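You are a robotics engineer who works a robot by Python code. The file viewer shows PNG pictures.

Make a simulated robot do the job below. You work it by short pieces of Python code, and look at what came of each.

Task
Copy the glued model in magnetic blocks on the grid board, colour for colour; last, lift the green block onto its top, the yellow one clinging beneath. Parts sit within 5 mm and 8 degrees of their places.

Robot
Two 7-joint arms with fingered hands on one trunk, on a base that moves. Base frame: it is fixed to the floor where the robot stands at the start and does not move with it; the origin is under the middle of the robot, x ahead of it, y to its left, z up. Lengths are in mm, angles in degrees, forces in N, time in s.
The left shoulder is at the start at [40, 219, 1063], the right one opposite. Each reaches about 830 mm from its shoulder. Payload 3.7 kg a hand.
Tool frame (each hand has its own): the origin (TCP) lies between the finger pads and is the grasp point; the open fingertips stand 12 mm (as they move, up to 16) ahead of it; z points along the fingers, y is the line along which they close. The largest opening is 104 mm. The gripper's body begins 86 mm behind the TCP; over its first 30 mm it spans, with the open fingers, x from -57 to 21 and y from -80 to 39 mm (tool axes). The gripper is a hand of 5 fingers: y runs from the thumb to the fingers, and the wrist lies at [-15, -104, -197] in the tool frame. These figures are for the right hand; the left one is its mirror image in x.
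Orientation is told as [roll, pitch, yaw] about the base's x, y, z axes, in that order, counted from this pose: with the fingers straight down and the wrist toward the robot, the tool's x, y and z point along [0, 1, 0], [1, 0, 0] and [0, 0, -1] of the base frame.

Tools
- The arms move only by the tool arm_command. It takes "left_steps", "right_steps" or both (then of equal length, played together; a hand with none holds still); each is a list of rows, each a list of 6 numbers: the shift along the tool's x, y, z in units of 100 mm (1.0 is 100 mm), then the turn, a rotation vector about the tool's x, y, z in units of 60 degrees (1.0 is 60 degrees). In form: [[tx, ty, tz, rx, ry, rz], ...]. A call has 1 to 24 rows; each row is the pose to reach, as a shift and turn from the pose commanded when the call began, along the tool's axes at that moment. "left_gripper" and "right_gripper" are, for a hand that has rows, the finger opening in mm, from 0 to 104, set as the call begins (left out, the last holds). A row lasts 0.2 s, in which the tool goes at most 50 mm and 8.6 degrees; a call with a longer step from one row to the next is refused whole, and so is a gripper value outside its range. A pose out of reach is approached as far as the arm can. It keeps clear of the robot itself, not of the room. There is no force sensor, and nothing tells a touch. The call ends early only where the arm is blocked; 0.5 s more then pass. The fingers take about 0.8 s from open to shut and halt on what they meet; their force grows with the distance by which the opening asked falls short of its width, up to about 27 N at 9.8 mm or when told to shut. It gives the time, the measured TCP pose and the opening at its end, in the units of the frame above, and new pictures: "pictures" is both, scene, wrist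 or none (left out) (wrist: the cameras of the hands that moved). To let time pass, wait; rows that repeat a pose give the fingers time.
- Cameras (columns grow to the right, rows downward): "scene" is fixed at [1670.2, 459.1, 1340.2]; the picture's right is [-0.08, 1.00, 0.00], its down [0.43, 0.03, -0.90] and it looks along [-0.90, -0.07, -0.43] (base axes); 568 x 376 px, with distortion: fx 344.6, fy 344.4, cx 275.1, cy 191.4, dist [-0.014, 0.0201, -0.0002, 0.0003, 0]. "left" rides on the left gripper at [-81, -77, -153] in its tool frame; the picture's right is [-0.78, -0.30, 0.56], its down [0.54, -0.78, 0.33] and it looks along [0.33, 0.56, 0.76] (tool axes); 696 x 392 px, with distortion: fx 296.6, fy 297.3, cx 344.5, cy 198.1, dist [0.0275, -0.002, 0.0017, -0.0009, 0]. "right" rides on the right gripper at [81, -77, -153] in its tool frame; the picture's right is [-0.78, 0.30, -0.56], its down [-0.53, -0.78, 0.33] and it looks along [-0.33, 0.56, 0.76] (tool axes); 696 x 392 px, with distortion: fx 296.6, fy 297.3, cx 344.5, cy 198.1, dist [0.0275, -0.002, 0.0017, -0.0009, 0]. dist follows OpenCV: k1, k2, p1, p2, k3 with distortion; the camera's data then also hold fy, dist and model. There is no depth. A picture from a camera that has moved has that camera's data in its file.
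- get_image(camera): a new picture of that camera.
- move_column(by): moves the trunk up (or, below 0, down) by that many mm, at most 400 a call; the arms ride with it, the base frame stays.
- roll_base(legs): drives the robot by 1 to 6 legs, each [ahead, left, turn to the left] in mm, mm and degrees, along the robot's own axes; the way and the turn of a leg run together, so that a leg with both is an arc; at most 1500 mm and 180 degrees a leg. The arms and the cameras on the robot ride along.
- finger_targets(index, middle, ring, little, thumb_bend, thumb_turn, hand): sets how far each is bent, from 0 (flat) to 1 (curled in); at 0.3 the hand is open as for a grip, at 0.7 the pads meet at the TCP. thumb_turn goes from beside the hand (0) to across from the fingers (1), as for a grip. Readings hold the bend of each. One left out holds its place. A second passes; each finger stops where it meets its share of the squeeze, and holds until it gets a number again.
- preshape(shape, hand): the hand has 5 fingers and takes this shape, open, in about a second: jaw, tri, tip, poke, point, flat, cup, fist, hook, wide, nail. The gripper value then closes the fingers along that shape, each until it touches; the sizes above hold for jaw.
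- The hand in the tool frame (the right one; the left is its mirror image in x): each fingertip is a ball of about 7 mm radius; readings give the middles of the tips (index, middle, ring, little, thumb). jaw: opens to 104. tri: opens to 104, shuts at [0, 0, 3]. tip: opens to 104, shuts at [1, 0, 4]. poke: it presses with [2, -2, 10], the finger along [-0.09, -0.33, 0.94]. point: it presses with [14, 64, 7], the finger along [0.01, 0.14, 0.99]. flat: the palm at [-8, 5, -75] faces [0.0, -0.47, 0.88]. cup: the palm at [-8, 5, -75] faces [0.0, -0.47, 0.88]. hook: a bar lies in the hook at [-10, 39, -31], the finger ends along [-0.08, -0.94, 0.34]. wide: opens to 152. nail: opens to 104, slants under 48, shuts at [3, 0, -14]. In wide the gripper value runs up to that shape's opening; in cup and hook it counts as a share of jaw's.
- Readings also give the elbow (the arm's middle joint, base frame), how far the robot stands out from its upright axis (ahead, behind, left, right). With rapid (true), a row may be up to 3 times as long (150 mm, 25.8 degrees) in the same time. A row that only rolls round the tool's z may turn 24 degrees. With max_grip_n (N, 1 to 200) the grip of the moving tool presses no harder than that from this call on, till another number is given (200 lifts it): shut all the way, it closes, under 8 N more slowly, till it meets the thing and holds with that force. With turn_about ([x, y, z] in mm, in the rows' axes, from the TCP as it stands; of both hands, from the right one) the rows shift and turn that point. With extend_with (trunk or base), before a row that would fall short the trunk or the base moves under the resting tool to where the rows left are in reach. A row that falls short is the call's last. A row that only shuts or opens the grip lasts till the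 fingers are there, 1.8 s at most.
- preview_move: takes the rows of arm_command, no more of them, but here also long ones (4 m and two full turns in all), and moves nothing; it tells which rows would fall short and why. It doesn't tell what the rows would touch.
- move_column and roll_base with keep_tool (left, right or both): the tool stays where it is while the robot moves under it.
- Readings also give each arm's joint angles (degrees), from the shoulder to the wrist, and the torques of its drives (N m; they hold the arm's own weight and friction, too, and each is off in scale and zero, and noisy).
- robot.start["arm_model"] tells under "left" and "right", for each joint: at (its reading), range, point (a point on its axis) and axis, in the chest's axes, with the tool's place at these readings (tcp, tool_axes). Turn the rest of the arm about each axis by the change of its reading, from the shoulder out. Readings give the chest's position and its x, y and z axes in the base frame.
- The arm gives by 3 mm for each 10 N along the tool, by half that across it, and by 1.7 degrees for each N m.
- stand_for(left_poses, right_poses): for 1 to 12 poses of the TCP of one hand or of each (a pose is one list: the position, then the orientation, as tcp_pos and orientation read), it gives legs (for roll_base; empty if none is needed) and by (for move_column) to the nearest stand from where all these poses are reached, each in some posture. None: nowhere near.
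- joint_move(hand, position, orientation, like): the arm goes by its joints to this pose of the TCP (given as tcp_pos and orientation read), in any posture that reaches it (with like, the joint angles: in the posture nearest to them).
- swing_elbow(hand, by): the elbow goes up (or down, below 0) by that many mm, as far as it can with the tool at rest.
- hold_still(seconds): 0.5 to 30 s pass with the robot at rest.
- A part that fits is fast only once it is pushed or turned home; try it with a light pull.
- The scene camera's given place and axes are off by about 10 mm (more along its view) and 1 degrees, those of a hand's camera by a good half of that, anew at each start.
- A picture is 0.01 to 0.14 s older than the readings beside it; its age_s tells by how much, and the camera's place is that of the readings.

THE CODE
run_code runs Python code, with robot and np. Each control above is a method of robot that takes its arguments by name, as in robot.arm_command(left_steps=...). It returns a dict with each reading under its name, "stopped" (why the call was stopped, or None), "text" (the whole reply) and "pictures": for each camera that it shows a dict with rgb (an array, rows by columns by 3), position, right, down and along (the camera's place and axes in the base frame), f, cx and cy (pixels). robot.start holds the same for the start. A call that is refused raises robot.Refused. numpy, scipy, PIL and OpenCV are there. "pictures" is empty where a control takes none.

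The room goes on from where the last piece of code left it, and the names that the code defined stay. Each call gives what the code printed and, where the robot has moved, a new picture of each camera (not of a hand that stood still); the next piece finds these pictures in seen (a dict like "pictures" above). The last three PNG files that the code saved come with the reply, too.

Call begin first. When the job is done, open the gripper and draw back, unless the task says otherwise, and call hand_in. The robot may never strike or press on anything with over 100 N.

Request:
begin()

```text
The code runs in /workdir/runs/start0.
time_s: 0.0
left_tcp_pos: [367.3, 343.6, 952.4]
left_orientation: [-0.1, 0.1, 0.0]
left_gripper_width: 103.6
left_shape: jaw
left_bend: [0.3, 0.3, 0.3, 0.3, 0.3, 0.97]
left_fingertips: [[-5.7, 58.6, 3.8], [11.3, 58.7, 4.6], [28.3, 60.5, 0.0], [42.6, 56.7, -19.1], [-0.8, -58.5, 2.1]]
left_joint angles: [19.7, 71.3, 12.3, 133.9, 73.0, -98.2, 37.8]
left_joint torques: [5.55, 8.98, 5.81, -0.34, -0.34, 0.6, 0.03]
left_elbow: [93.0, 520.4, 976.2]
right_tcp_pos: [422.7, 54.0, 1045.3]
right_orientation: [-0.1, 0.1, 0.0]
right_gripper_width: 103.7
right_shape: jaw
right_bend: [0.3, 0.3, 0.3, 0.3, 0.3, 0.97]
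right_fingertips: [[5.7, 58.6, 4.0], [-11.4, 59.3, 4.2], [-28.1, 58.7, 0.2], [-42.8, 57.1, -18.2], [-0.2, -59.2, 2.0]]
right_joint angles: [113.7, 9.6, -80.0, 101.2, -101.5, 99.9, -90.5]
right_joint torques: [13.65, 1.65, 5.62, -2.27, -0.82, -0.08, -0.07]
right_elbow: [325.4, -252.2, 1191.9]
trunk travel left (down, up): [-300.0, 171.0]
robot x, y, heading: [-1.3, 0.1, -0.1]
stands out: [499.0, 399.0, 599.0, 305.0]
chest position: [2.3, 2.1, 1061.4]
chest axes: [[1.0, 0.0, -0.001], [0.0, 1.0, -0.0019], [0.001, 0.0019, 1.0]]
at 0 s; pictures: scene, right, left
```

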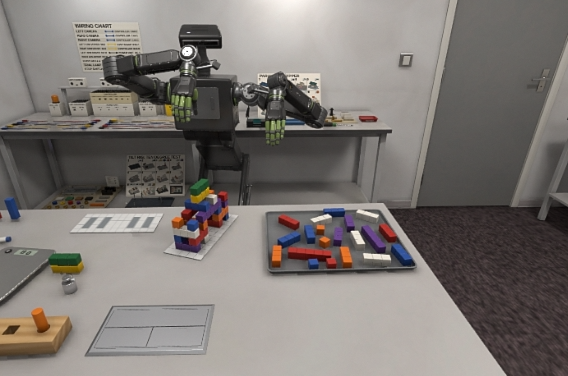

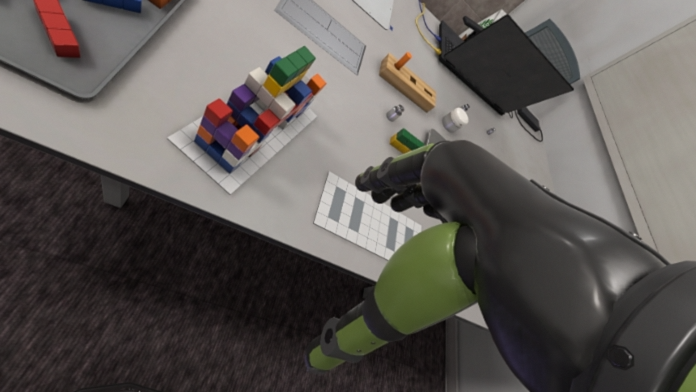

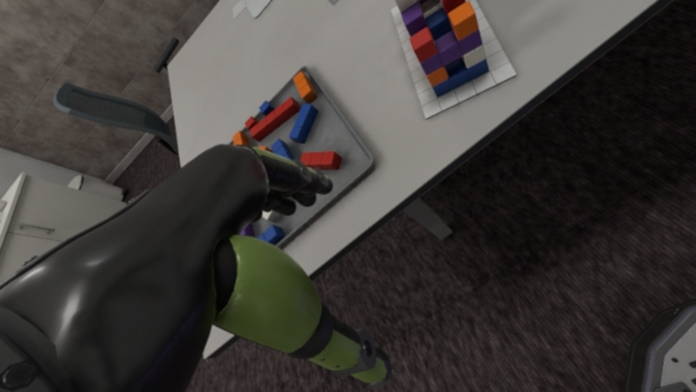

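```python
import cv2, time
from PIL import Image
s=robot.start
print(s.keys())
for k,p in s['pictures'].items():
    print(k,{a:b for a,b in p.items() if a!='rgb'})
print(s['arm_model'])
def up(rgb,box=None,f=3,name='a.png'):
    im=Image.fromarray(rgb)
    if box: im=im.crop(box)
    im=im.resize((int(im.width*f),int(im.height*f)),Image.BICUBIC); im.save(name)
up(s['pictures']['scene']['rgb'],(0,160,440,376),3.5,'a.png')
up(s['pictures']['right']['rgb'],(140,20,460,270),4,'b.png')
```

```text
dict_keys(['stopped', 'text', 'time_s', 'left_tcp_pos', 'left_orientation', 'left_gripper_width', 'left_shape', 'left_bend', 'left_fingertips', 'left_joint angles', 'left_joint torques', 'left_elbow', 'right_tcp_pos', 'right_orientation', 'right_gripper_width', 'right_shape', 'right_bend', 'right_fingertips', 'right_joint angles', 'right_joint torques', 'right_elbow', 'trunk travel left (down, up)', 'robot x, y, heading', 'stands out', 'chest position', 'chest axes', 'pictures', 'arm_model'])
scene {'position': array([1670.2,  459.1, 1340.2]), 'right': array([-0.0782,  0.9969,  0.    ]), 'down': array([ 0.4306,  0.0338, -0.9019]), 'along': array([-0.8991, -0.0705, -0.432 ]), 'f': 344.6, 'cx': 275.1, 'cy': 191.4, 'fy': 344.4, 'dist': array([-0.014 ,  0.0201, -0.0002,  0.0003,  0.    ]), 'model': 'radial', 'age_s': 0.055}
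right {'position': array([ 346. ,  134. , 1197.2]), 'right': array([ 0.2972, -0.7748,  0.558 ]), 'down': array([-0.7766, -0.5361, -0.3309]), 'along': array([ 0.5555, -0.3351, -0.7611]), 'f': 296.6, 'cx': 344.5, 'cy': 198.1, 'fy': 297.3, 'dist': array([ 0.0275, -0.002 ,  0.0017, -0.0009,  0.    ]), 'model': 'radial', 'age_s': 0.017}
left {'position': array([ 291.9,  264.4, 1104.8]), 'right': array([-0.2975, -0.7782, -0.5532]), 'down': array([-0.7766,  0.5343, -0.3338]), 'along': array([ 0.5552,  0.3303, -0.7632]), 'f': 296.6, 'cx': 344.5, 'cy': 198.1, 'fy': 297.3, 'dist': array([ 0.0275, -0.002 ,  0.0017, -0.0009,  0.    ]), 'model': 'radial', 'age_s': 0.033}
{'left': {'at': [19.7, 71.28, 12.3, 133.9, 73.01, -98.18, 37.82], 'range': [[-66.0, 170.0], [-23.0, 147.0], [-147.0, 147.0], [2.0, 144.0], [-164.0, 164.0], [-115.0, 115.0], [-172.0, 172.0]], 'point': [[39.0, 148.6, 0.9], [39.0, 217.1, 1.0], [49.3, 307.3, -27.5], [90.4, 519.0, -83.8], [154.2, 476.6, -26.3], [261.4, 355.4, 89.8], [294.5, 355.6, 45.9]], 'axis': [[0.0, -1.0, -0.0019], [0.9412, -0.0006, 0.3379], [-0.1085, -0.9477, 0.3003], [0.5132, -0.3121, -0.7995], [-0.5382, 0.6086, -0.5831], [-0.4894, -0.7889, -0.3716], [-0.6026, -0.0021, 0.798]], 'slides': [False, False, False, False, False, False, False], 'tcp': [366.0, 341.0, -107.4], 'tool_axes': [[0.0001, 1.0, 0.0026], [1.0, -0.0001, 0.001], [0.001, 0.0026, -1.0]]}, 'right': {'at': [113.74, 9.61, -80.01, 101.25, -101.47, 99.89, -90.5], 'range': [[-66.0, 170.0], [-23.0, 147.0], [-147.0, 147.0], [2.0, 144.0], [-164.0, 164.0], [-115.0, 115.0], [-172.0, 172.0]], 'point': [[39.0, -152.7, 0.3], [39.0, -221.2, 0.2], [124.8, -237.1, 38.0], [326.8, -255.0, 130.8], [335.7, -162.2, 153.1], [316.4, 33.8, 182.0], [349.5, 34.0, 138.1]], 'axis': [[0.0, -1.0, -0.0019], [0.4035, 0.0018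, -0.915], [0.9021, -0.1678, 0.3975], [-0.4239, -0.1727, 0.8891], [-0.097, 0.9847, 0.145], [-0.7982, 0.0101, -0.6023], [0.6024, 0.0025, -0.7982]], 'slides': [False, False, False, False, False, False, False], 'tcp': [420.9, 49.4, -15.1], 'tool_axes': [[-0.0005, 1.0, 0.0028], [1.0, 0.0005, 0.0007], [0.0007, 0.0028, -1.0]]}}
at 0 s; pictures: a.png, b.png
```

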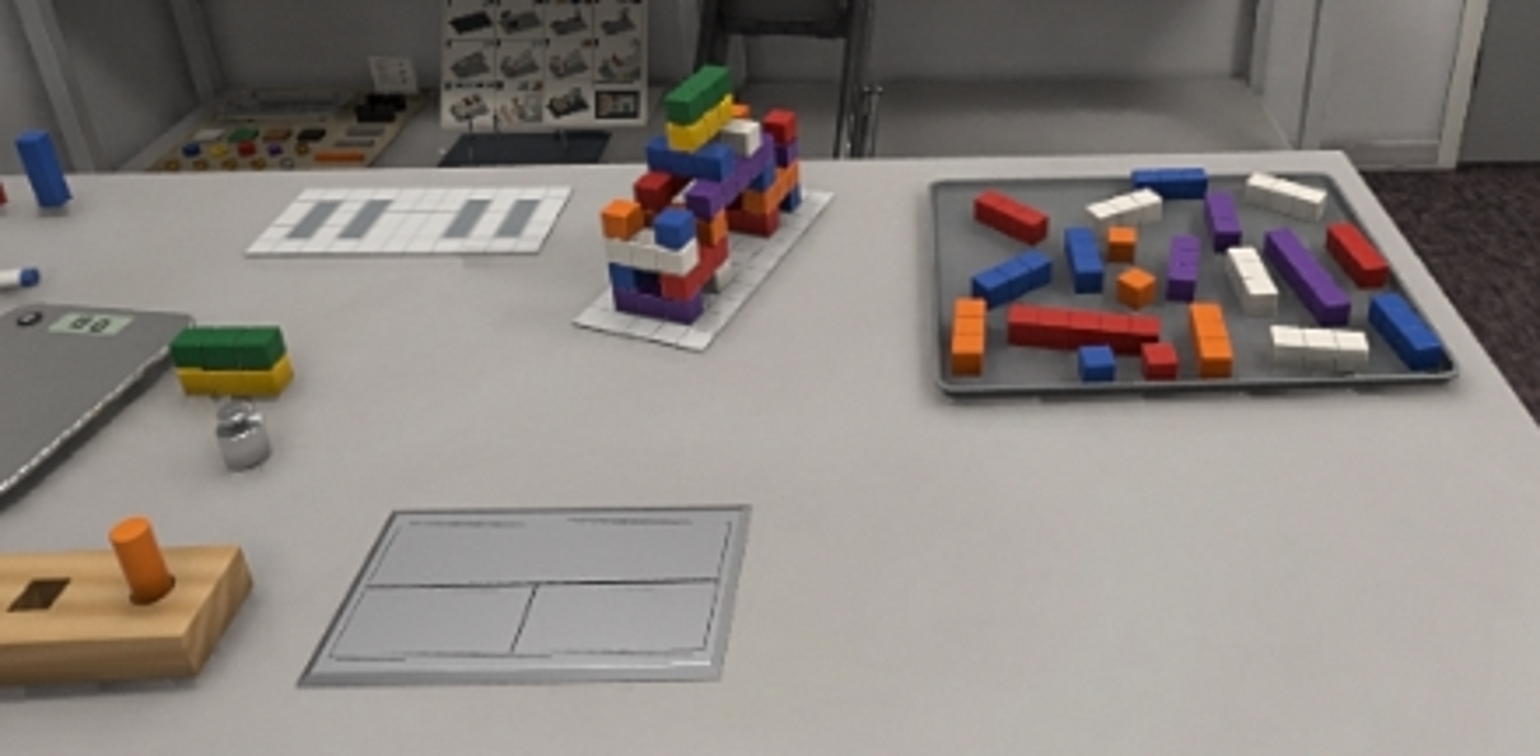

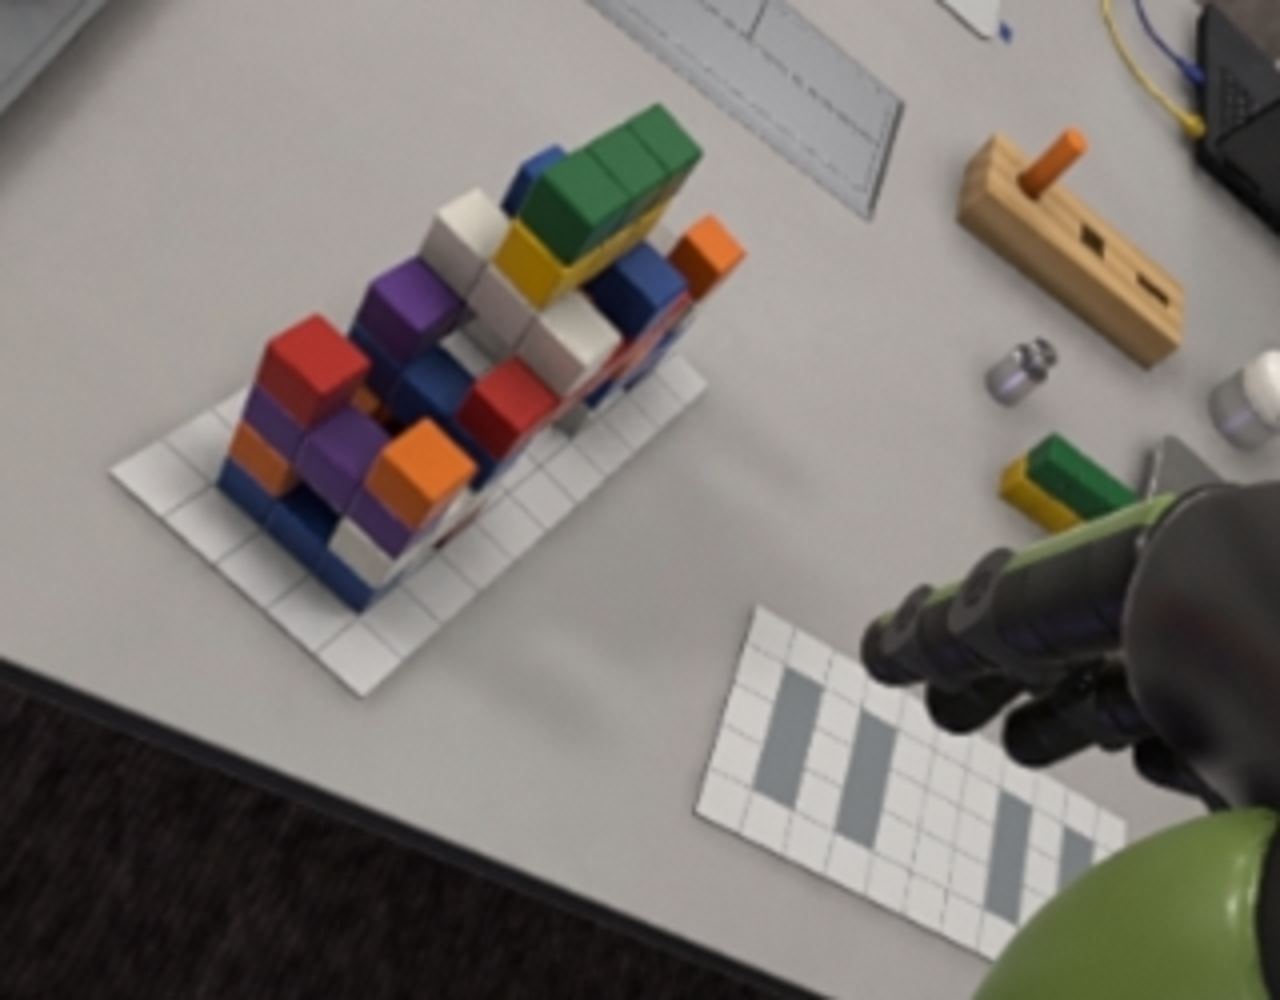

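```python
import pickle, os
from scipy.spatial.transform import Rotation as Rot
from scipy.optimize import least_squares
R0=np.array([[0,1,0],[1,0,0],[0,0,-1.]]).T
def ori2R(o): return Rot.from_euler('xyz',o,degrees=True).as_matrix()@R0
def R2ori(R): return Rot.from_matrix(R@R0.T).as_euler('xyz',degrees=True)
def camK(p): return np.array([[p['f'],0,p['cx']],[0,p['fy'],p['cy']],[0,0,1.]])
def camR(p):
    M=np.array([p['right'],p['down'],p['along']],float).T
    u,_,vt=np.linalg.svd(M); return u@vt
def proj(p,P):
    P=np.atleast_2d(np.array(P,float))
    X=(P-p['position'])@camR(p)
    uv,_=cv2.projectPoints(X.reshape(-1,1,3),np.zeros(3),np.zeros(3),camK(p),np.array(p['dist'],float))
    return uv.reshape(-1,2)
def ray(p,uv):
    uv=np.atleast_2d(np.array(uv,float))
    n=cv2.undistortPoints(uv.reshape(-1,1,2),camK(p),np.array(p['dist'],float)).reshape(-1,2)
    d=np.c_[n,np.ones(len(n))]@camR(p).T
    return d/np.linalg.norm(d,axis=1)[:,None]
def onz(p,uv,z):
    d=ray(p,uv); t=(z-p['position'][2])/d[:,2]
    return p['position']+d*t[:,None]
def tri(obs):
    A=np.zeros((3,3));b=np.zeros(3)
    for p,uv in obs:
        d=ray(p,uv)[0];M=np.eye(3)-np.outer(d,d);A+=M;b+=M@p['position']
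    X=np.linalg.solve(A,b)
    return X,[np.round(proj(p,X)[0]-uv,1) for p,uv in obs]
np.set_printoptions(precision=1,suppress=True,linewidth=160)
P=s['pictures']
r=lambda u,v:(140+u/4-.5,20+v/4-.5)
c=lambda u,v:(u/3.5-.5,160+v/3.5-.5)
print(tri([(P['right'],r(110,470)),(P['left'],(426,119)),(P['scene'],c(833,194))]))
print(tri([(P['right'],r(362,696)),(P['left'],(516,74))]))
print(tri([(P['right'],r(708,384)),(P['scene'],c(574,322))]))
print(tri([(P['right'],r(757,604)),(P['scene'],c(540,251))]))
print(tri([(P['right'],r(696,812)),(P['scene'],c(571,188))]))
```

```text
(array([598.8, 244.6, 726.1]), [array([-0.1, -3.6]), array([ 6.2, -1.5]), array([1.6, 0.1])])
(array([574.8, 123.6, 719.4]), [array([-0.4, -3.8]), array([5.2, 0.8])])
(array([835.6,  56.6, 723.2]), [array([1.4, 0.4]), array([1. , 0.2])])
(array([727.5, -19.4, 724.3]), [array([0.7, 0.1]), array([0.4, 0.1])])
(array([604.7, -35.1, 723.6]), [array([1.2, 0.2]), array([0.6, 0.2])])
at 0 s; pictures: none, as the robot has not moved
```

```python
ST={'r':robot.start}
def upd(r):
    ST['r']=r
    if r.get('stopped'): print('STOPPED:',r['stopped'])
    return r
def pose(h):
    r=ST['r']; return np.array(r[h+'_tcp_pos'],float),ori2R(r[h+'_orientation'])
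AM=s['arm_model']
def chest():
    r=ST['r']; return np.array(r['chest position'],float),np.array(r['chest axes'],float).T
def fk_chest(h,q):
    m=AM[h]; R=np.eye(3); t=np.zeros(3); pts=[]
    for i in range(7):
        a=np.array(m['axis'][i]);a=a/np.linalg.norm(a);p=np.array(m['point'][i])
        pts.append(R@p+t)
        Ri=Rot.from_rotvec(a*np.radians(q[i]-m['at'][i])).as_matrix()
        t=R@(p-Ri@p)+t; R=R@Ri
    return R@np.array(m['tcp'])+t,R@np.array(m['tool_axes']).T,np.array(pts)
def fk(h,q,ch=None):
    c,C=ch or chest(); p,R,pts=fk_chest(h,q); return C@p+c,C@R,pts@C.T+c
def ik(h,p,R,q0=None,ch=None,tries=1,margin=4):
    rg=np.array(AM[h]['range']);lo=rg[:,0]+margin;hi=rg[:,1]-margin
    if q0 is None:q0=np.array(ST['r'][h+'_joint angles'])
    best=None
    for k in range(tries):
        qq=np.clip(q0 if k==0 else lo+(hi-lo)*np.random.rand(7),lo+.01,hi-.01)
        def f(q):
            a,B,_=fk(h,q,ch); return np.r_[a-p,Rot.from_matrix(B@R.T).as_rotvec()*300,(q-qq)*0.003]
        o=least_squares(f,qq,bounds=(lo,hi),max_nfev=60)
        e=np.linalg.norm(o.fun[:6])
        if best is None or e<best[0]: best=(e,o.x)
        if e<0.5: break
    return best
print(fk('left',s['left_joint angles'])[0],fk('right',s['right_joint angles'])[0])
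CAMT={}
for h in('left','right'):
    p,R=pose(h); cp=s['pictures'][h]
    CAMT[h]=(R.T@(cp['position']-p),R.T@camR(cp)); print(h,CAMT[h][0],np.round(CAMT[h][1],3).tolist())
def rows_to(h,p,R,step=40,astep=7.5,p0R0=None):
    p0,Ra=p0R0 or CMD.get(h) or pose(h)
    d=Ra.T@(np.array(p,float)-p0); rv=np.degrees(Rot.from_matrix(Ra.T@R).as_rotvec())
    n=max(1,int(np.ceil(max(np.linalg.norm(d)/step,np.linalg.norm(rv)/astep))))
    return d,rv,n
CMD={}
def preview(h,p,R):
    d,rv,n=rows_to(h,p,R); n=min(n,24)
    rows=[list(map(float,np.r_[d*k/n/100,rv*k/n/60])) for k in range(1,n+1)]
    return robot.preview_move(**{h+'_steps':rows})
print(preview('right',[600,-100,1000],ori2R([0,0,0]))['text'])
print(preview('right',[850,-100,800],ori2R([0,0,0]))['text'])
```

```text
[368.1 343.1 953. ] [ 423.4   51.5 1045.7]
left [ -79.5  -75.7 -152.1] [[-0.777, 0.535, 0.332], [-0.297, -0.776, 0.557], [0.555, 0.334, 0.762]]
right [  79.7  -77.  -151.9] [[-0.776, -0.536, -0.334], [0.296, -0.776, 0.557], [-0.557, 0.333, 0.761]]
every row is in reach
right fingertips at the last pose, as now bent (base frame): [[657.0, -95.0, 998.0], [658.0, -112.0, 997.0], [658.0, -129.0, 1001.0], [656.0, -144.0, 1020.0], [540.0, -101.0, 999.0]]
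right hand would fall short: row 10, 11, 12, 13 (row 10: the arm is stretched; short by 14.0 mm and 0.0 degrees; no clear posture reaches the last pose from here; it does with the base 200.0 mm ahead and 0.0 to the left; with extend_with the robot looks for a place from which the rows are in reach)
right fingertips at the last pose, as now bent (base frame): [[908.0, -95.0, 799.0], [909.0, -112.0, 798.0], [909.0, -129.0, 802.0], [907.0, -144.0, 821.0], [791.0, -101.0, 800.0]]
at 0 s; pictures: scene
```

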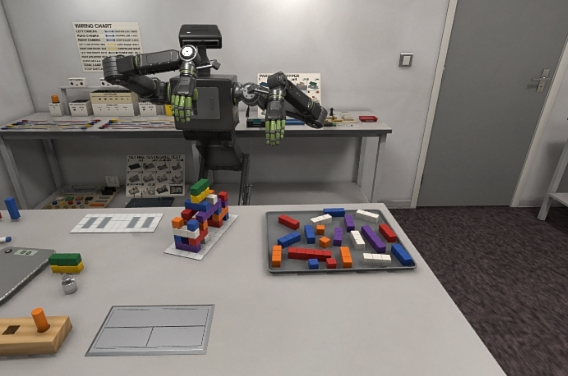

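```python
print(onz(P['right'],[(0,131),(100,172),(250,232),(340,270)],724))
print(onz(P['left'],[(640,12),(480,128),(300,280)],724))
print('leg foot',onz(P['right'],[(115,205)],0),onz(P['left'],[(445,238)],0))
for z in(100,200,300): print('base',z,onz(P['left'],[(632,350),(660,312),(696,305)],z))
print('tray',onz(P['scene'],[(265,211),(381,209),(416,270),(268,273)],730))
print('green',onz(P['scene'],[(52,273),(81,273)],724))
print('board',onz(P['scene'],[c(248,254),c(540,251),c(571,188),c(305,188)],724))
print(robot.start['text'][-1500:])
```

```text
[[ 487.6  369.   724. ]
 [ 499.1  269.3  724. ]
 [ 527.    61.2  724. ]
 [ 548.7 -118.2  724. ]]
[[549.4   3.7 724. ]
 [536.9 203.8 724. ]
 [482.6 556.9 724. ]]
leg foot [[659.7 377.5   0. ]] [[681.8 418.6   0. ]]
base 100 [[215.9 167.8 100. ]
 [264.5  73.9 100. ]
 [256.   13.6 100. ]]
base 200 [[223.5 177.5 200. ]
 [267.2  92.8 200. ]
 [259.6  38.5 200. ]]
base 300 [[231.  187.1 300. ]
 [269.9 111.8 300. ]
 [263.1  63.5 300. ]]
tray [[568.8 335.6 730. ]
 [520.1 762.7 730. ]
 [874.1 789.5 730. ]
 [918.7 380.6 730. ]]
green [[ 958.9 -217.6  724. ]
 [ 952.7 -137.5  724. ]]
board [[ 753.7 -296.4  724. ]
 [ 726.4  -21.3  724. ]
 [ 604.3  -37.5  724. ]
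 [ 626.4 -315.6  724. ]]
time_s: 0.0
left_tcp_pos: [367.3, 343.6, 952.4]
left_orientation: [-0.1, 0.1, 0.0]
left_gripper_width: 103.6
left_shape: jaw
left_bend: [0.3, 0.3, 0.3, 0.3, 0.3, 0.97]
left_fingertips: [[-5.7, 58.6, 3.8], [11.3, 58.7, 4.6], [28.3, 60.5, 0.0], [42.6, 56.7, -19.1], [-0.8, -58.5, 2.1]]
left_joint angles: [19.7, 71.3, 12.3, 133.9, 73.0, -98.2, 37.8]
left_joint torques: [5.55, 8.98, 5.81, -0.34, -0.34, 0.6, 0.03]
left_elbow: [93.0, 520.4, 976.2]
right_tcp_pos: [422.7, 54.0, 1045.3]
right_orientation: [-0.1, 0.1, 0.0]
right_gripper_width: 103.7
right_shape: jaw
right_bend: [0.3, 0.3, 0.3, 0.3, 0.3, 0.97]
right_fingertips: [[5.7, 58.6, 4.0], [-11.4, 59.3, 4.2], [-28.1, 58.7, 0.2], [-42.8, 57.1, -18.2], [-0.2, -59.2, 2.0]]
right_joint angles: [113.7, 9.6, -80.0, 101.2, -101.5, 99.9, -90.5]
right_joint torques: [13.65, 1.65, 5.62, -2.27, -0.82, -0.08, -0.07]
right_elbow: [325.4, -252.2, 1191.9]
trunk travel left (down, up): [-300.0, 171.0]
robot x, y, heading: [-1.3, 0.1, -0.1]
stands out: [499.0, 399.0, 599.0, 305.0]
chest position: [2.3, 2.1, 1061.4]
chest axes: [[1.0, 0.0, -0.001], [0.0, 1.0, -0.0019], [0.001, 0.0019, 1.0]]
at 0 s; pictures: none, as the robot has not moved
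```

```python
r=upd(robot.roll_base(legs=[[190,0,0]])); print(r['text'])
LOG=[]
def snap(cam,tag=''):
    r=robot.get_image(camera=cam); p=r['pictures'][cam]; p=dict(p); p['cam']=cam; p['tag']=tag
    for k in('left_tcp_pos','left_orientation','right_tcp_pos','right_orientation','robot x, y, heading','chest position','left_joint angles','right_joint angles','left_fingertips','right_fingertips'):
        p[k]=r.get(k,ST['r'].get(k))
    LOG.append(p); return p
a=snap('right');b=snap('left'); print(a.keys())
r=robot.get_image(camera='right');print(r.keys(),r['text'])
```

```text
time_s: 2.1
left_tcp_pos: [558.4, 343.9, 951.6]
left_orientation: [-0.1, 0.2, -0.1]
left_gripper_width: 103.6
left_shape: jaw
left_bend: [0.3, 0.3, 0.3, 0.3, 0.3, 0.97]
left_fingertips: [[-5.7, 58.6, 3.8], [11.3, 58.7, 4.6], [28.3, 60.5, 0.0], [42.6, 56.7, -19.1], [-0.8, -58.5, 2.1]]
left_joint angles: [19.6, 71.2, 12.4, 133.8, 73.0, -98.2, 37.8]
left_joint torques: [5.5, 9.31, 6.15, -0.17, -0.31, 0.55, 0.04]
left_elbow: [278.3, 522.6, 977.8]
right_tcp_pos: [612.7, 54.2, 1044.0]
right_orientation: [-0.1, 0.2, -0.1]
right_gripper_width: 103.7
right_shape: jaw
right_bend: [0.3, 0.3, 0.3, 0.3, 0.3, 0.97]
right_fingertips: [[5.7, 58.6, 4.0], [-11.4, 59.3, 4.2], [-28.1, 58.7, 0.2], [-42.8, 57.1, -18.2], [-0.2, -59.2, 2.0]]
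right_joint angles: [113.7, 9.6, -80.0, 101.1, -101.4, 99.9, -90.6]
right_joint torques: [13.6, 1.71, 5.67, -2.0, -0.82, -0.11, -0.04]
right_elbow: [515.4, -252.3, 1192.0]
trunk travel left (down, up): [-300.0, 171.0]
robot x, y, heading: [185.8, 2.4, -0.5]
stands out: [500.0, 398.0, 599.0, 305.0]
chest position: [189.4, 1.8, 1062.2]
chest axes: [[1.0, -0.0014, -0.0018], [0.0014, 1.0, -0.0019], [0.0018, 0.0019, 1.0]]
dict_keys(['position', 'right', 'down', 'along', 'f', 'cx', 'cy', 'fy', 'dist', 'model', 'age_s', 'rgb', 'cam', 'tag', 'left_tcp_pos', 'left_orientation', 'right_tcp_pos', 'right_orientation', 'robot x, y, heading', 'chest position', 'left_joint angles', 'right_joint angles', 'left_fingertips', 'right_fingertips'])
dict_keys(['stopped', 'text', 'taken', 'pictures']) taken
at 2 s; pictures: scene, right, left
```

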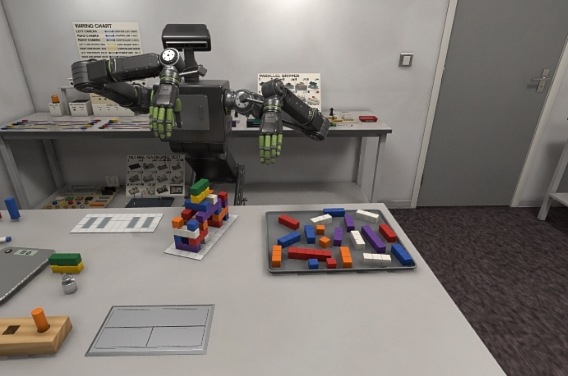

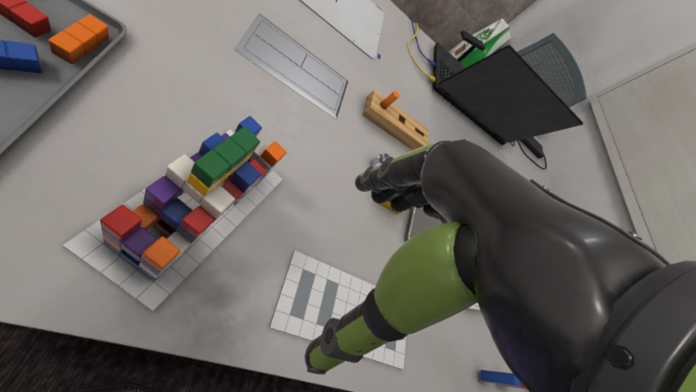

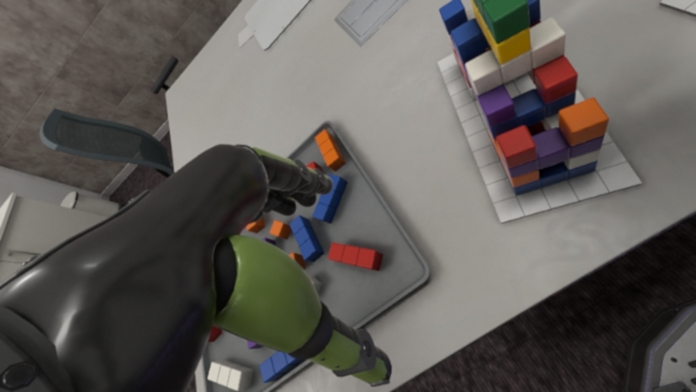

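```python
def move(h,p,R=None,grip=None,step=40,astep=7.5,pre=0,post=0,**kw):
    """straight move from the measured pose to p,R"""
    while True:
        p0,Ra=pose(h)
        if R is None: R=Ra
        d=Ra.T@(np.array(p,float)-p0); rv=np.degrees(Rot.from_matrix(Ra.T@R).as_rotvec())
        n=max(1,int(np.ceil(max(np.linalg.norm(d)/step,np.linalg.norm(rv)/astep))))
        m=min(n,24-pre-post)
        rows=[[0.]*6]*pre+[list(map(float,np.r_[d*k/n/100,rv*k/n/60])) for k in range(1,m+1)]
        rows+= [rows[-1]]*post
        a={h+'_steps':rows}; a.update(kw)
        if grip is not None: a[h+'_gripper']=float(grip)
        r=upd(robot.arm_command(**a))
        if r['stopped'] or m==n: break
        pre=0
    p1,R1=pose(h); e=p1-np.array(p,float); ea=np.degrees(np.linalg.norm(Rot.from_matrix(R1.T@R).as_rotvec()))
    if np.linalg.norm(e)>3 or ea>1.5: print('  move err',e,round(ea,1), r['text'][:200] if r['stopped'] else '')
    return r
def handpts(h):
    pts=[[x,y,z] for x in(-58,24) for y in(-68,0,74) for z in(11,-40)]+[[x,y,z] for x in(-58,24) for y in(-90,40) for z in(-86,-129)]
    pts+=[[-15+dx,-104+dy,-197+dz] for dx,dy,dz in[(50,0,0),(-50,0,0),(0,50,0),(0,-50,0),(0,0,50),(0,0,-50)]]
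    pts+=[[81+dx,-77+dy,-153+dz] for dx in(-25,25) for dy in(-25,25) for dz in(-25,25)]
    pts=np.array(pts,float)
    if h=='left': pts[:,0]*=-1
    return pts
BOXES=[((560,40,700),(870,260,905))]
def clearance(W):
    c=(W[:,2]-724)[W[:,0]>470]; c=c.min() if len(c) else 999
    for lo,hi in BOXES:
        d=np.maximum(np.maximum(np.array(lo)-W,W-np.array(hi)),0); c=min(c,np.linalg.norm(d,axis=1).min())
    return c
def view_pose(h,C,T,px,roll):
    C=np.array(C,float);T=np.array(T,float); tc,Rc=CAMT[h]
    dc=np.array([(px[0]-344.5)/296.6,(px[1]-198.1)/297.3,1]);dc/=np.linalg.norm(dc)
    dw=(T-C)/np.linalg.norm(T-C)
    # upright camera looking along dw
    rt=np.cross(dw,[0,0,1.]); rt/=np.linalg.norm(rt); dn=np.cross(dw,rt); Rw=np.array([rt,dn,dw]).T
    A=Rot.align_vectors([[0,0,1]],[dc])[0].as_matrix()
    Rcam=Rw@Rot.from_euler('z',roll,degrees=True).as_matrix()@A
    R=Rcam@Rc.T; return C-R@tc,R
def path_check(h,p,R,n=8,p0R0=None,q=None):
    p0,Ra=p0R0 or pose(h); q=np.array(ST['r'][h+'_joint angles']) if q is None else q; rv=Rot.from_matrix(Ra.T@R).as_rotvec(); emax=0;cmin=999
    for k in range(1,n+1):
        pk=p0+(p-p0)*k/n;Rk=Ra@Rot.from_rotvec(rv*k/n).as_matrix()
        e,q=ik(h,pk,Rk,q); emax=max(emax,e)
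        cmin=min(cmin,clearance(handpts(h)@Rk.T+pk))
    return emax,cmin,q
def views(h,C,T,px,rolls=range(-180,180,30)):
    for roll in rolls:
        p,R=view_pose(h,C,T,px,roll); c=clearance(handpts(h)@R.T+p)
        if c<25: continue
        e,cm,q=path_check(h,p,R)
        print(roll,p,R2ori(R),'clr',round(c),round(cm),'ik',round(e,1),q)
views('right',(680,-90,900),(705,150,800),(210,190))
print(); views('left',(740,390,900),(705,150,800),(480,190))
```

```text
at 2 s; pictures: none, as the robot has not moved
```

```python
for C in[(680,-90,900),(670,-130,930),(660,-160,950)]:
  for px in[(210,190),(130,190),(250,100)]:
    print(C,px,[ (roll,round(clearance(handpts('right')@R.T+p))) for roll in range(-180,180,30) for p,R in [view_pose('right',C,(705,150,800),px,roll)]])
print(R2ori(view_pose('right',(670,-130,930),(705,150,800),(210,190),0)[1]))
```

```text
(680, -90, 900) (210, 190) [(-180, 0), (-150, 0), (-120, 0), (-90, 0), (-60, 0), (-30, 0), (0, 0), (30, -22), (60, -39), (90, -51), (120, -23), (150, 0)]
(680, -90, 900) (130, 190) [(-180, 0), (-150, 0), (-120, 15), (-90, 0), (-60, 0), (-30, 0), (0, 0), (30, -27), (60, -55), (90, -72), (120, -40), (150, 0)]
(680, -90, 900) (250, 100) [(-180, 0), (-150, 0), (-120, 0), (-90, 0), (-60, 0), (-30, 0), (0, -23), (30, -32), (60, -48), (90, -26), (120, 0), (150, 0)]
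(670, -130, 930) (210, 190) [(-180, 0), (-150, 0), (-120, 0), (-90, 0), (-60, 2), (-30, 0), (0, 0), (30, 3), (60, -14), (90, -26), (120, 2), (150, 2)]
(670, -130, 930) (130, 190) [(-180, 0), (-150, 0), (-120, 37), (-90, 31), (-60, 14), (-30, 25), (0, 7), (30, 1), (60, -28), (90, -45), (120, -14), (150, 12)]
(670, -130, 930) (250, 100) [(-180, 0), (-150, 0), (-120, 2), (-90, 0), (-60, 0), (-30, 0), (0, 0), (30, -7), (60, -23), (90, -1), (120, 0), (150, 0)]
(660, -160, 950) (210, 190) [(-180, 13), (-150, 0), (-120, 14), (-90, 27), (-60, 35), (-30, 18), (0, 15), (30, 24), (60, 4), (90, -7), (120, 20), (150, 28)]
(660, -160, 950) (130, 190) [(-180, 28), (-150, 2), (-120, 54), (-90, 57), (-60, 48), (-30, 47), (0, 41), (30, 21), (60, -9), (90, -26), (120, 5), (150, 47)]
(660, -160, 950) (250, 100) [(-180, 0), (-150, 9), (-120, 18), (-90, 10), (-60, 0), (-30, 17), (0, 25), (30, 11), (60, -5), (90, 17), (120, 13), (150, 0)]
[ 34.1 -31.6  46.6]
at 2 s; pictures: none, as the robot has not moved
```

```python
for p,o in[((700,-120,1000),(0,0,30)),((760,-60,790),(0,0,70))]:
    print(path_check('right',np.array(p,float),ori2R(o)), preview('right',p,ori2R(o))['text'][:200])
for p,o in[((700,420,950),(0,0,-40)),((790,360,810),(0,0,-80))]:
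    print(path_check('left',np.array(p,float),ori2R(o)), preview('left',p,ori2R(o))['text'][:200])
```

```text
(np.float64(3.6003152521747586e-05), np.float64(110.1908657604325), array([  99.4,   43. ,  -77. ,  102.6,  -97.9,   75.4, -148.4])) every row is in reach
right fingertips at the last pose, as now bent (base frame): [[746.0, -88.0, 1000.0], [755.0, -102.0, 999.0], [764.0, -117.0, 1003.0], [769.0, -131.0, 1022.0], [647.0, -152.0, 10
(np.float64(76.42364128980651), np.float64(0.0), array([ 111.4,   20.1, -140.8,   94.2,  -90. ,    7.7, -168. ])) right hand would fall short: row 8, 9, 10 (row 8: joint 7 at its end (1 is at the shoulder); short by 10.0 mm and 2.0 degrees; another posture of the arm reaches the last pose; with extend_with the ro
(np.float64(7.349267779216143e-05), np.float64(72.11420796688036), array([ 55.9,  55.2, -14. ,  79.1,  79.1, -98. , -31.7])) every row is in reach
left fingertips at the last pose, as now bent (base frame): [[739.0, 377.0, 949.0], [750.0, 390.0, 948.0], [762.0, 402.0, 952.0], [769.0, 416.0, 971.0], [653.0, 457.0, 950.0]]
(np.float64(1.0417179907868794), np.float64(19.879485789638125), array([  81.4,   26.2,  -40. ,    7.5,   79.8,  -94.7, -100.4])) every row is in reach
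left fingertips at the last pose, as now bent (base frame): [[793.0, 301.0, 809.0], [809.0, 303.0, 808.0], [826.0, 305.0, 812.0], [841.0, 311.0, 831.0], [778.0, 417.0, 810.0]]
at 2 s; pictures: scene
```

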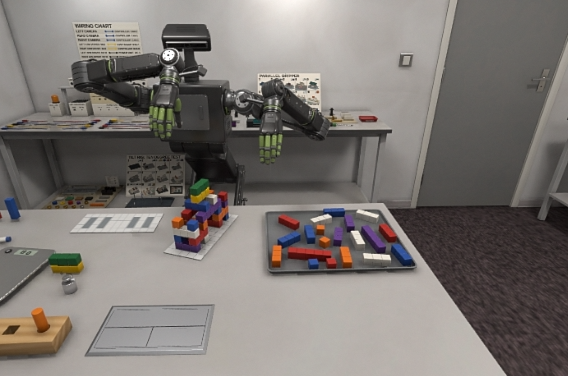

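```python
move('left',(700,440,950),ori2R((0,0,-40)))
snap('left','m1')
move('left',(760,400,830),ori2R((0,0,-80)))
a=snap('left','m2')
move('right',(700,-120,1000),ori2R((0,0,30)))
b=snap('right','m3')
print(ST['r']['text'])
```

```text
time_s: 8.3
left_tcp_pos: [760.6, 400.1, 833.3]
left_orientation: [0.6, 0.0, -79.4]
left_gripper_width: 103.6
left_shape: jaw
left_bend: [0.3, 0.3, 0.3, 0.3, 0.3, 0.97]
left_fingertips: [[-5.7, 58.6, 3.8], [11.3, 58.7, 4.6], [28.3, 60.5, 0.0], [42.6, 56.7, -19.1], [-0.8, -58.5, 2.1]]
left_joint angles: [70.7, 37.5, -28.6, 33.5, 77.7, -102.1, -89.6]
left_joint torques: [14.82, 2.64, 3.7, 4.41, 0.79, -0.01, 0.03]
left_elbow: [477.9, 406.5, 990.9]
right_tcp_pos: [698.5, -120.7, 1000.3]
right_orientation: [-0.1, 0.0, 29.8]
right_gripper_width: 103.7
right_shape: jaw
right_bend: [0.3, 0.3, 0.3, 0.3, 0.3, 0.97]
right_fingertips: [[5.7, 58.6, 4.0], [-11.4, 59.3, 4.2], [-28.1, 58.7, 0.2], [-42.8, 57.1, -18.2], [-0.2, -59.2, 2.0]]
right_joint angles: [102.0, 44.0, -79.8, 103.7, -96.5, 74.1, -147.6]
right_joint torques: [14.7, -0.78, 6.45, -1.21, -0.36, -0.61, -0.07]
right_elbow: [462.8, -429.0, 1115.3]
right joints allow a turn about the tool's z of: [160.0, -10.0]
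trunk travel left (down, up): [-300.0, 171.0]
robot x, y, heading: [185.9, 2.4, -0.5]
stands out: [635.0, 398.0, 562.0, 494.0]
chest position: [191.9, 1.7, 1061.7]
chest axes: [[1.0, -0.0013, -0.0023], [0.0013, 1.0, -0.0007], [0.0023, 0.0007, 1.0]]
at 8 s; pictures: scene, right, left
```

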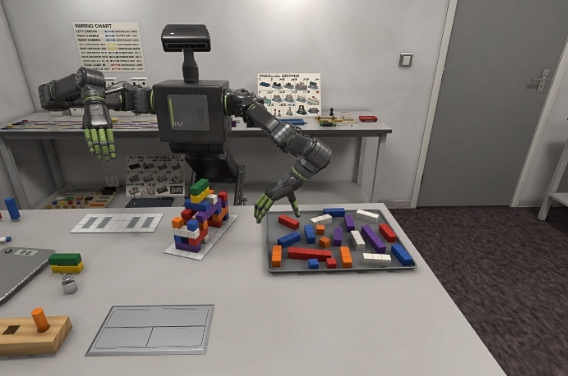

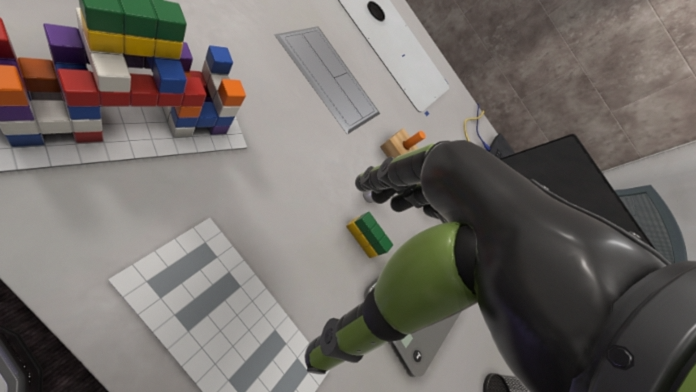

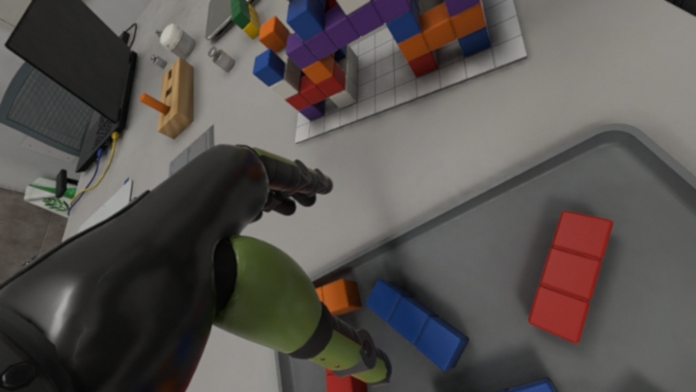

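```python
def virt(p,T,half=170,size=(1200,900),upv=(0,0,1)):
    C=p['position'];T=np.array(T,float);dw=T-C;D=np.linalg.norm(dw);dw/=D
    rt=np.cross(dw,upv); rt/=np.linalg.norm(rt); dn=np.cross(dw,rt)
    f=size[0]/2/half*D
    u,v=np.meshgrid(np.arange(size[0])-size[0]/2,np.arange(size[1])-size[1]/2)
    d=u[...,None]/f*rt+v[...,None]/f*dn+dw
    X=d@camR(p); x=X[...,0]/X[...,2];y=X[...,1]/X[...,2]
    k1,k2,p1,p2,k3=p['dist'];r2=x*x+y*y;k=1+k1*r2+k2*r2*r2
    xd=x*k+2*p1*x*y+p2*(r2+2*x*x);yd=y*k+p1*(r2+2*y*y)+2*p2*x*y
    im=cv2.remap(p['rgb'],(xd*p['f']+p['cx']).astype('f4'),(yd*p['fy']+p['cy']).astype('f4'),cv2.INTER_CUBIC)
    return dict(rgb=im,position=C,right=rt,down=dn,along=dw,f=f,fy=f,cx=size[0]/2,cy=size[1]/2,dist=np.zeros(5))
def save(im,name,gain=1.):
    if isinstance(im,dict): im=im['rgb']
    Image.fromarray(np.clip(im.astype(float)*gain,0,255).astype('u1')).save(name)
Rl=Rot.from_euler('x',-25,degrees=True).as_matrix()@ori2R((0,0,-75))
pl=np.array([690,480,950])-Rl@CAMT['left'][0]; print(pl,path_check('left',pl,Rl))
move('left',pl,Rl)
a=snap('left','m4')
save(virt(a,(710,150,800)),'a.png',1.3)
save(virt(b,(710,150,800)),'b.png',1.2)
```

```text
[786.3 368.1 834.3] (np.float64(23.946810833576652), np.float64(33.04755368818911), array([  76.2,   31.4,   -4.8,    7.5,   70.4, -102.8,  -97.3]))
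  move err [-18.8  21.2  -0.9] 17.5
at 9 s; pictures: scene, left, a.png, b.png
```

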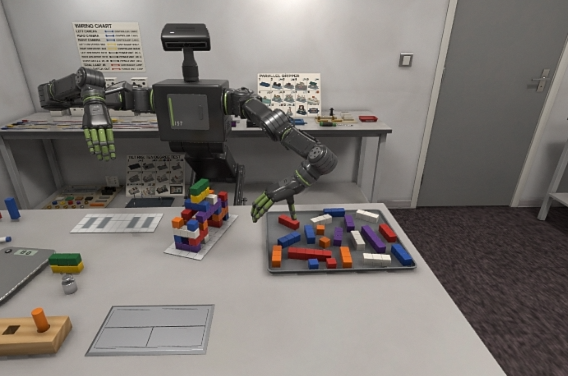

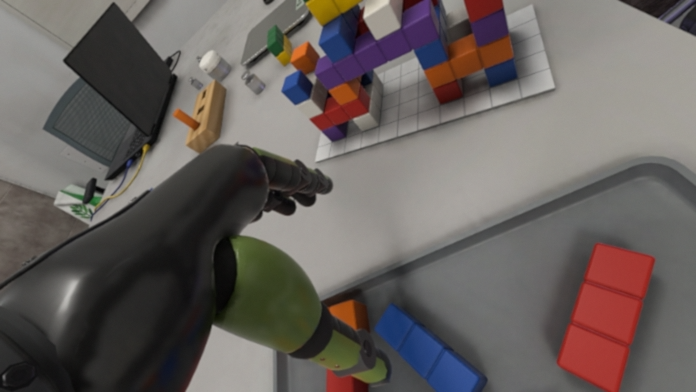

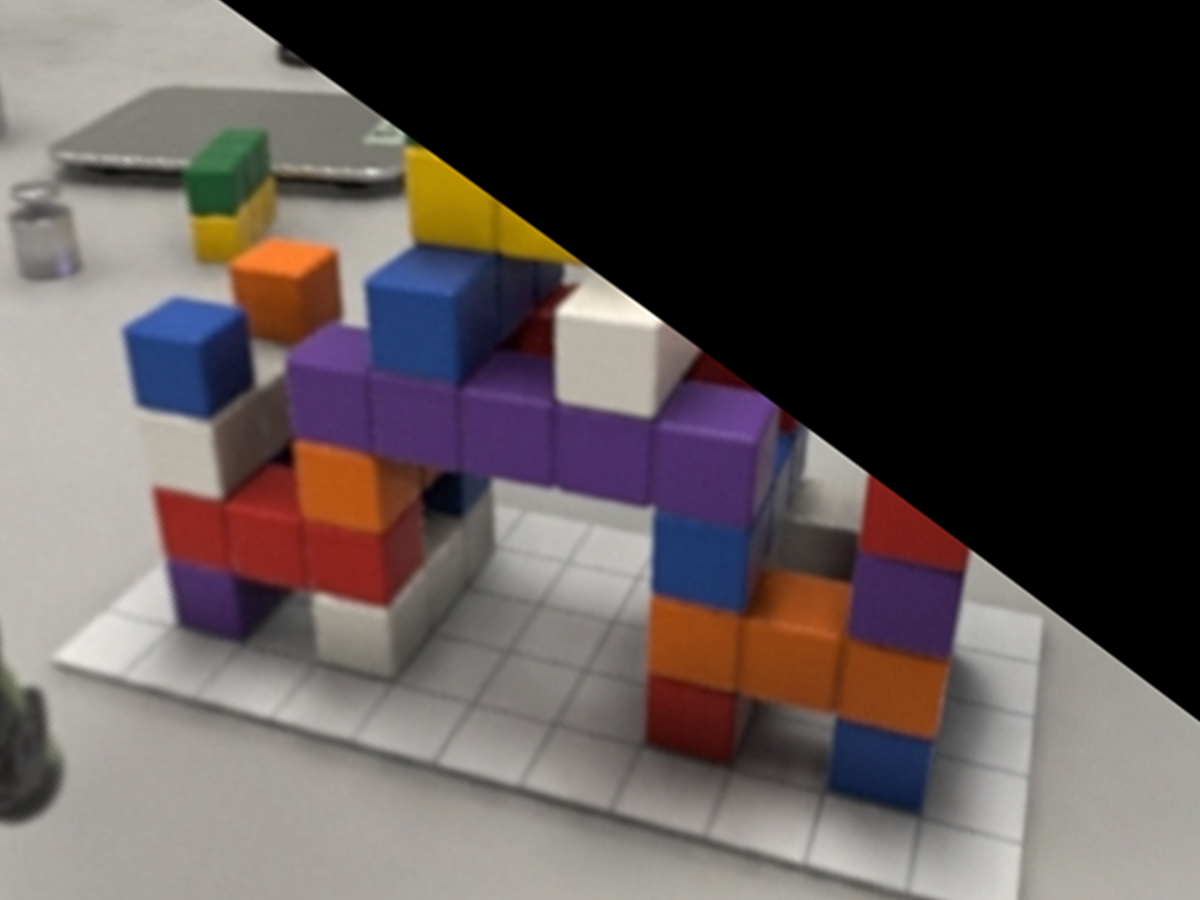

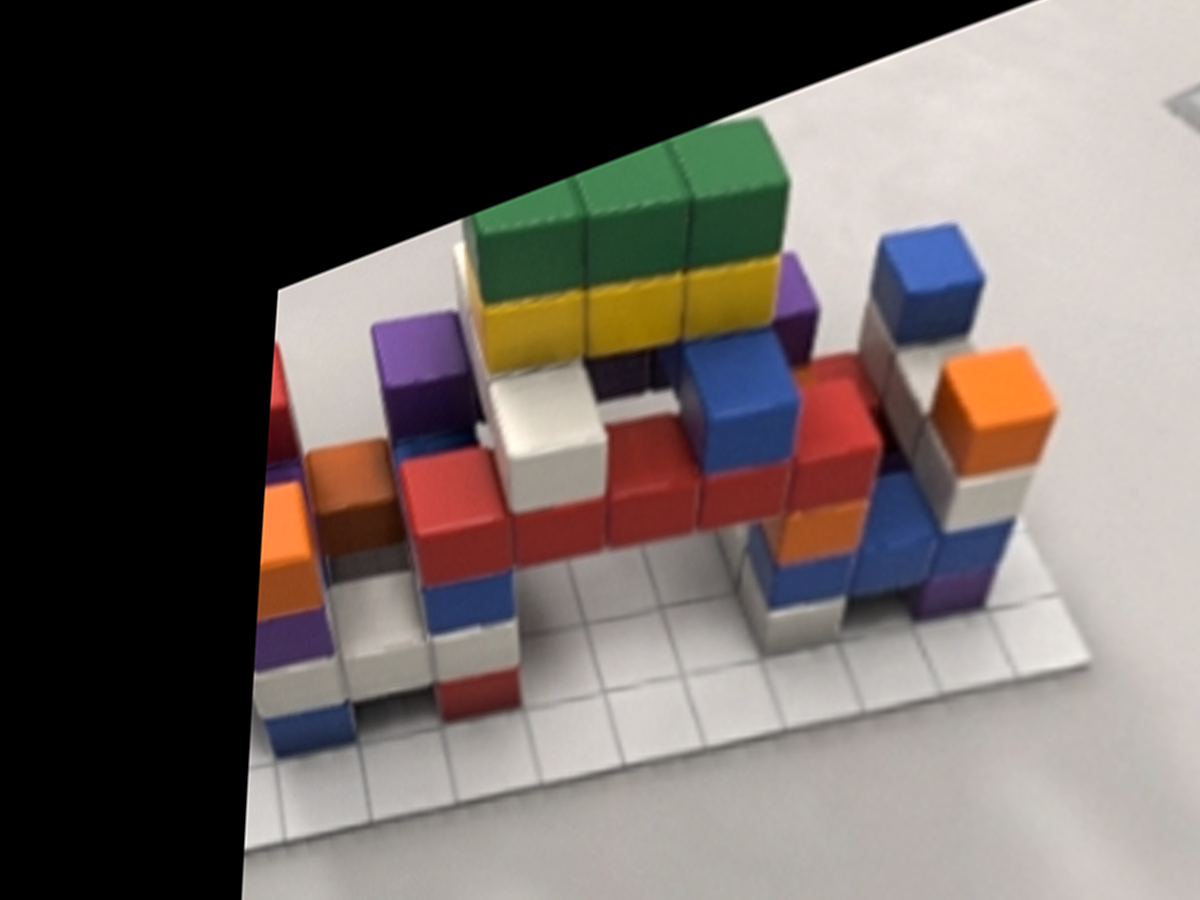

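```python
move('left',(690,450,950),ori2R((0,0,-50)))
move('left',(600,520,950),ori2R((0,0,-10)))
snap('left','tray1')
# reach study for right arm, chest at origin
def best_margin(h,p,R,ch,n=6):
    rg=np.array(AM[h]['range']);lo=rg[:,0];hi=rg[:,1]
    sg=1 if h=='left' else -1
    best=None
    for q0 in([60,40,30*sg,70,80*sg,-90*sg,-60],[90,30,70*sg,90,90*sg,-80*sg,-100],[40,60,0,90,70*sg,-95*sg,-20]):
        def f(q):
            a,B,_=fk(h,q,ch); m=np.minimum(q-lo,hi-q)
            return np.r_[a-p,Rot.from_matrix(B@R.T).as_rotvec()*300,np.maximum(0,35-m)*0.02]
        o=least_squares(f,np.clip(q0,lo+1,hi-1),bounds=(lo,hi),max_nfev=50)
        e=np.linalg.norm(o.fun[:6]);m=np.minimum(o.x-lo,hi-o.x).min()
        sc=m-10*e
        if best is None or sc>best[0]: best=(sc,o.x)
    return best
ch=(np.array([0,0,1062.]),np.eye(3))
for yaw in(6,96):
  for x in(380,460,540):
    for y in(-350,-220,-90,40):
        sc,q=best_margin('right',np.array([x,y,740.]),ori2R((0,0,yaw)),ch); print(yaw,x,y,round(sc),q,fk('right',q,ch)[2][3])
```

```text
6 380 -350 17 [  29.6   89.   -56.9  126.6 -138.9   41.6 -126.9] [  59.5 -538.1 1047.6]
6 380 -220 9 [  43.1   66.6  -68.4  135.2 -151.6   69.8 -113.1] [ 142.1 -504.9  962.5]
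6 380 -90 13 [  85.9   35.6 -115.3  131.2 -149.3   77.9  -76.1] [ 306.2 -391.2 1034.6]
6 380 40 25 [  88.1    8.1 -113.8  116.  -138.7   82.   -66.2] [ 355.2 -248.  1044.1]
6 460 -350 32 [  71.1   77.1  -92.9  111.8 -129.5   42.4 -133.9] [ 123.9 -526.  1031.6]
6 460 -220 21 [  78.1   59.8 -101.5  119.3 -142.8   57.6 -108.2] [ 210.8 -485.5 1021.4]
6 460 -90 22 [  88.9   34.  -114.1  115.9 -142.4   66.1  -85.5] [ 312.  -383.4 1048.8]
6 460 40 29 [  90.     9.4 -113.9  102.  -134.9   70.2  -77.3] [ 355.  -254.9 1054.4]
6 540 -350 34 [  89.1   63.6 -112.3   94.  -118.1   35.6 -138.1] [ 196.3 -497.2 1051.8]
6 540 -220 31 [  88.9   49.3 -112.2  101.2 -132.6   47.  -112.1] [ 259.5 -449.8 1050.2]
6 540 -90 30 [  89.7   29.3 -113.2   98.  -134.2   55.9  -96.5] [ 324.5 -360.7 1052.8]
6 540 40 32 [  85.8    8.7 -108.1   84.2 -131.8   63.4  -93.6] [ 354.2 -250.4 1033. ]
96 380 -350 37 [ 38.1  71.  -47.6  92.5 -68.2  78.2  94.2] [ 122.1 -516.1  977.6]
96 380 -220 38 [ 41.2  59.7 -51.  105.8 -80.5  72.4 116.9] [ 162.9 -487.1  939.7]
96 380 -90 35 [ 40.   38.4 -48.7 108.7 -99.   77.9 136.2] [ 215.1 -405.9  872.6]
96 380 40 27 [  39.7   14.6  -49.5  101.1 -115.9   84.   145.2] [ 247.7 -285.8  831.3]
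96 460 -350 35 [ 62.3  59.7 -70.6  71.7 -64.   80.3  88.3] [ 198.2 -485.5  985.7]
96 460 -220 41 [ 57.8  50.9 -64.8  85.7 -74.9  73.6 109. ] [ 224.9 -455.7  954.9]
96 460 -90 47 [ 64.7  37.7 -75.6  88.6 -80.4  64.1 125.4] [ 278.8 -399.7  954.1]
96 460 40 35 [ 73.   19.7 -88.   80.9 -80.7  54.6 136.7] [ 331.3 -309.2  973.6]
96 540 -350 30 [ 77.   41.8 -91.1  38.9 -51.9  84.4  74.7] [ 282.4 -417.6 1005.6]
96 540 -220 41 [ 72.8  38.7 -82.1  59.  -62.8  74.   95.8] [ 288.3 -403.8  987.8]
96 540 -90 50 [ 77.4  26.9 -91.6  62.6 -61.1  62.6 108.2] [ 323.8 -346.9  998. ]
96 540 40 32 [ 76.6   9.  -90.   52.9 -66.5  59.8 117. ] [ 346.9 -250.9  988.9]
at 13 s; pictures: scene, left
```

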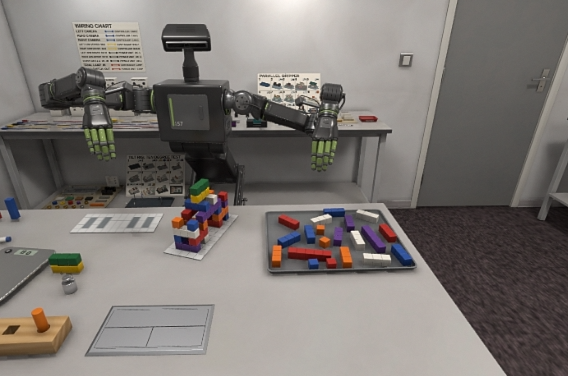

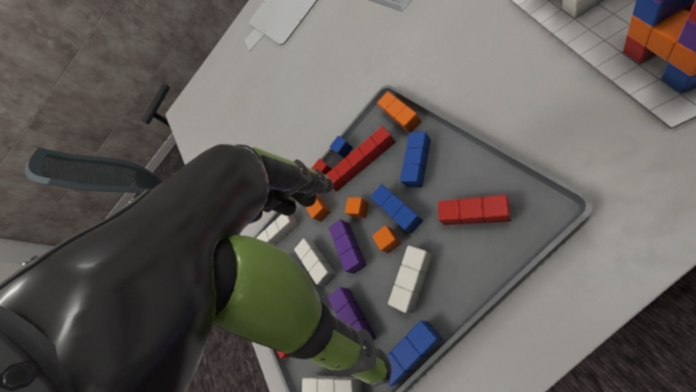

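```python
move('right',(620,-200,1020),ori2R((0,0,10)))
q=np.array(ST['r']['right_joint angles']);print(q)
e,q2=ik('right',np.array([620,-200,1000.]),ori2R((0,0,30)),np.array([80,50,-70,110,80,-70,40.]));print(e,q2)
try:
    r=upd(robot.joint_move(hand='right',position=[620,-200,1000],orientation=[0,0,30],like=[float(x) for x in q2])); print(r['text'])
except robot.Refused as ex: print(ex)
```

```text
[ 108.6   59.6  -78.5  122.3  -96.8   85.9 -126.5]
5.1381068295145006e-05 [ 91.   61.6 -63.  120.4  86.5 -81.5  29.4]
time_s: 19.6
left_tcp_pos: [601.1, 518.4, 949.0]
left_orientation: [-0.2, 0.3, -10.2]
left_gripper_width: 103.6
left_shape: jaw
left_bend: [0.3, 0.3, 0.3, 0.3, 0.3, 0.97]
left_fingertips: [[-5.7, 58.6, 3.8], [11.3, 58.7, 4.6], [28.3, 60.5, 0.0], [42.6, 56.7, -19.1], [-0.8, -58.5, 2.1]]
left_joint angles: [9.6, 72.1, 26.2, 96.4, 80.1, -90.2, -9.8]
left_joint torques: [6.11, 12.65, 6.74, 1.73, 0.21, 0.77, 0.01]
left_elbow: [263.2, 527.9, 981.7]
right_tcp_pos: [619.1, -199.6, 1000.0]
right_orientation: [0.0, 0.2, 30.2]
right_gripper_width: 103.7
right_shape: jaw
right_bend: [0.3, 0.3, 0.3, 0.3, 0.3, 0.97]
right_fingertips: [[5.7, 58.6, 4.0], [-11.4, 59.3, 4.2], [-28.1, 58.7, 0.2], [-42.8, 57.1, -18.2], [-0.2, -59.2, 2.0]]
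right_joint angles: [89.9, 61.6, -61.8, 120.2, 86.5, -81.9, 28.9]
right_joint torques: [10.48, -0.7, 5.54, -1.47, -0.42, 0.65, -0.09]
right_elbow: [396.8, -491.7, 1075.6]
trunk travel left (down, up): [-300.0, 171.0]
robot x, y, heading: [185.9, 2.4, -0.5]
stands out: [513.0, 398.0, 603.0, 562.0]
chest position: [190.5, 0.9, 1064.5]
chest axes: [[1.0, -0.0013, -0.0007], [0.0013, 1.0, -0.0009], [0.0007, 0.0009, 1.0]]
at 20 s; pictures: scene, right
```

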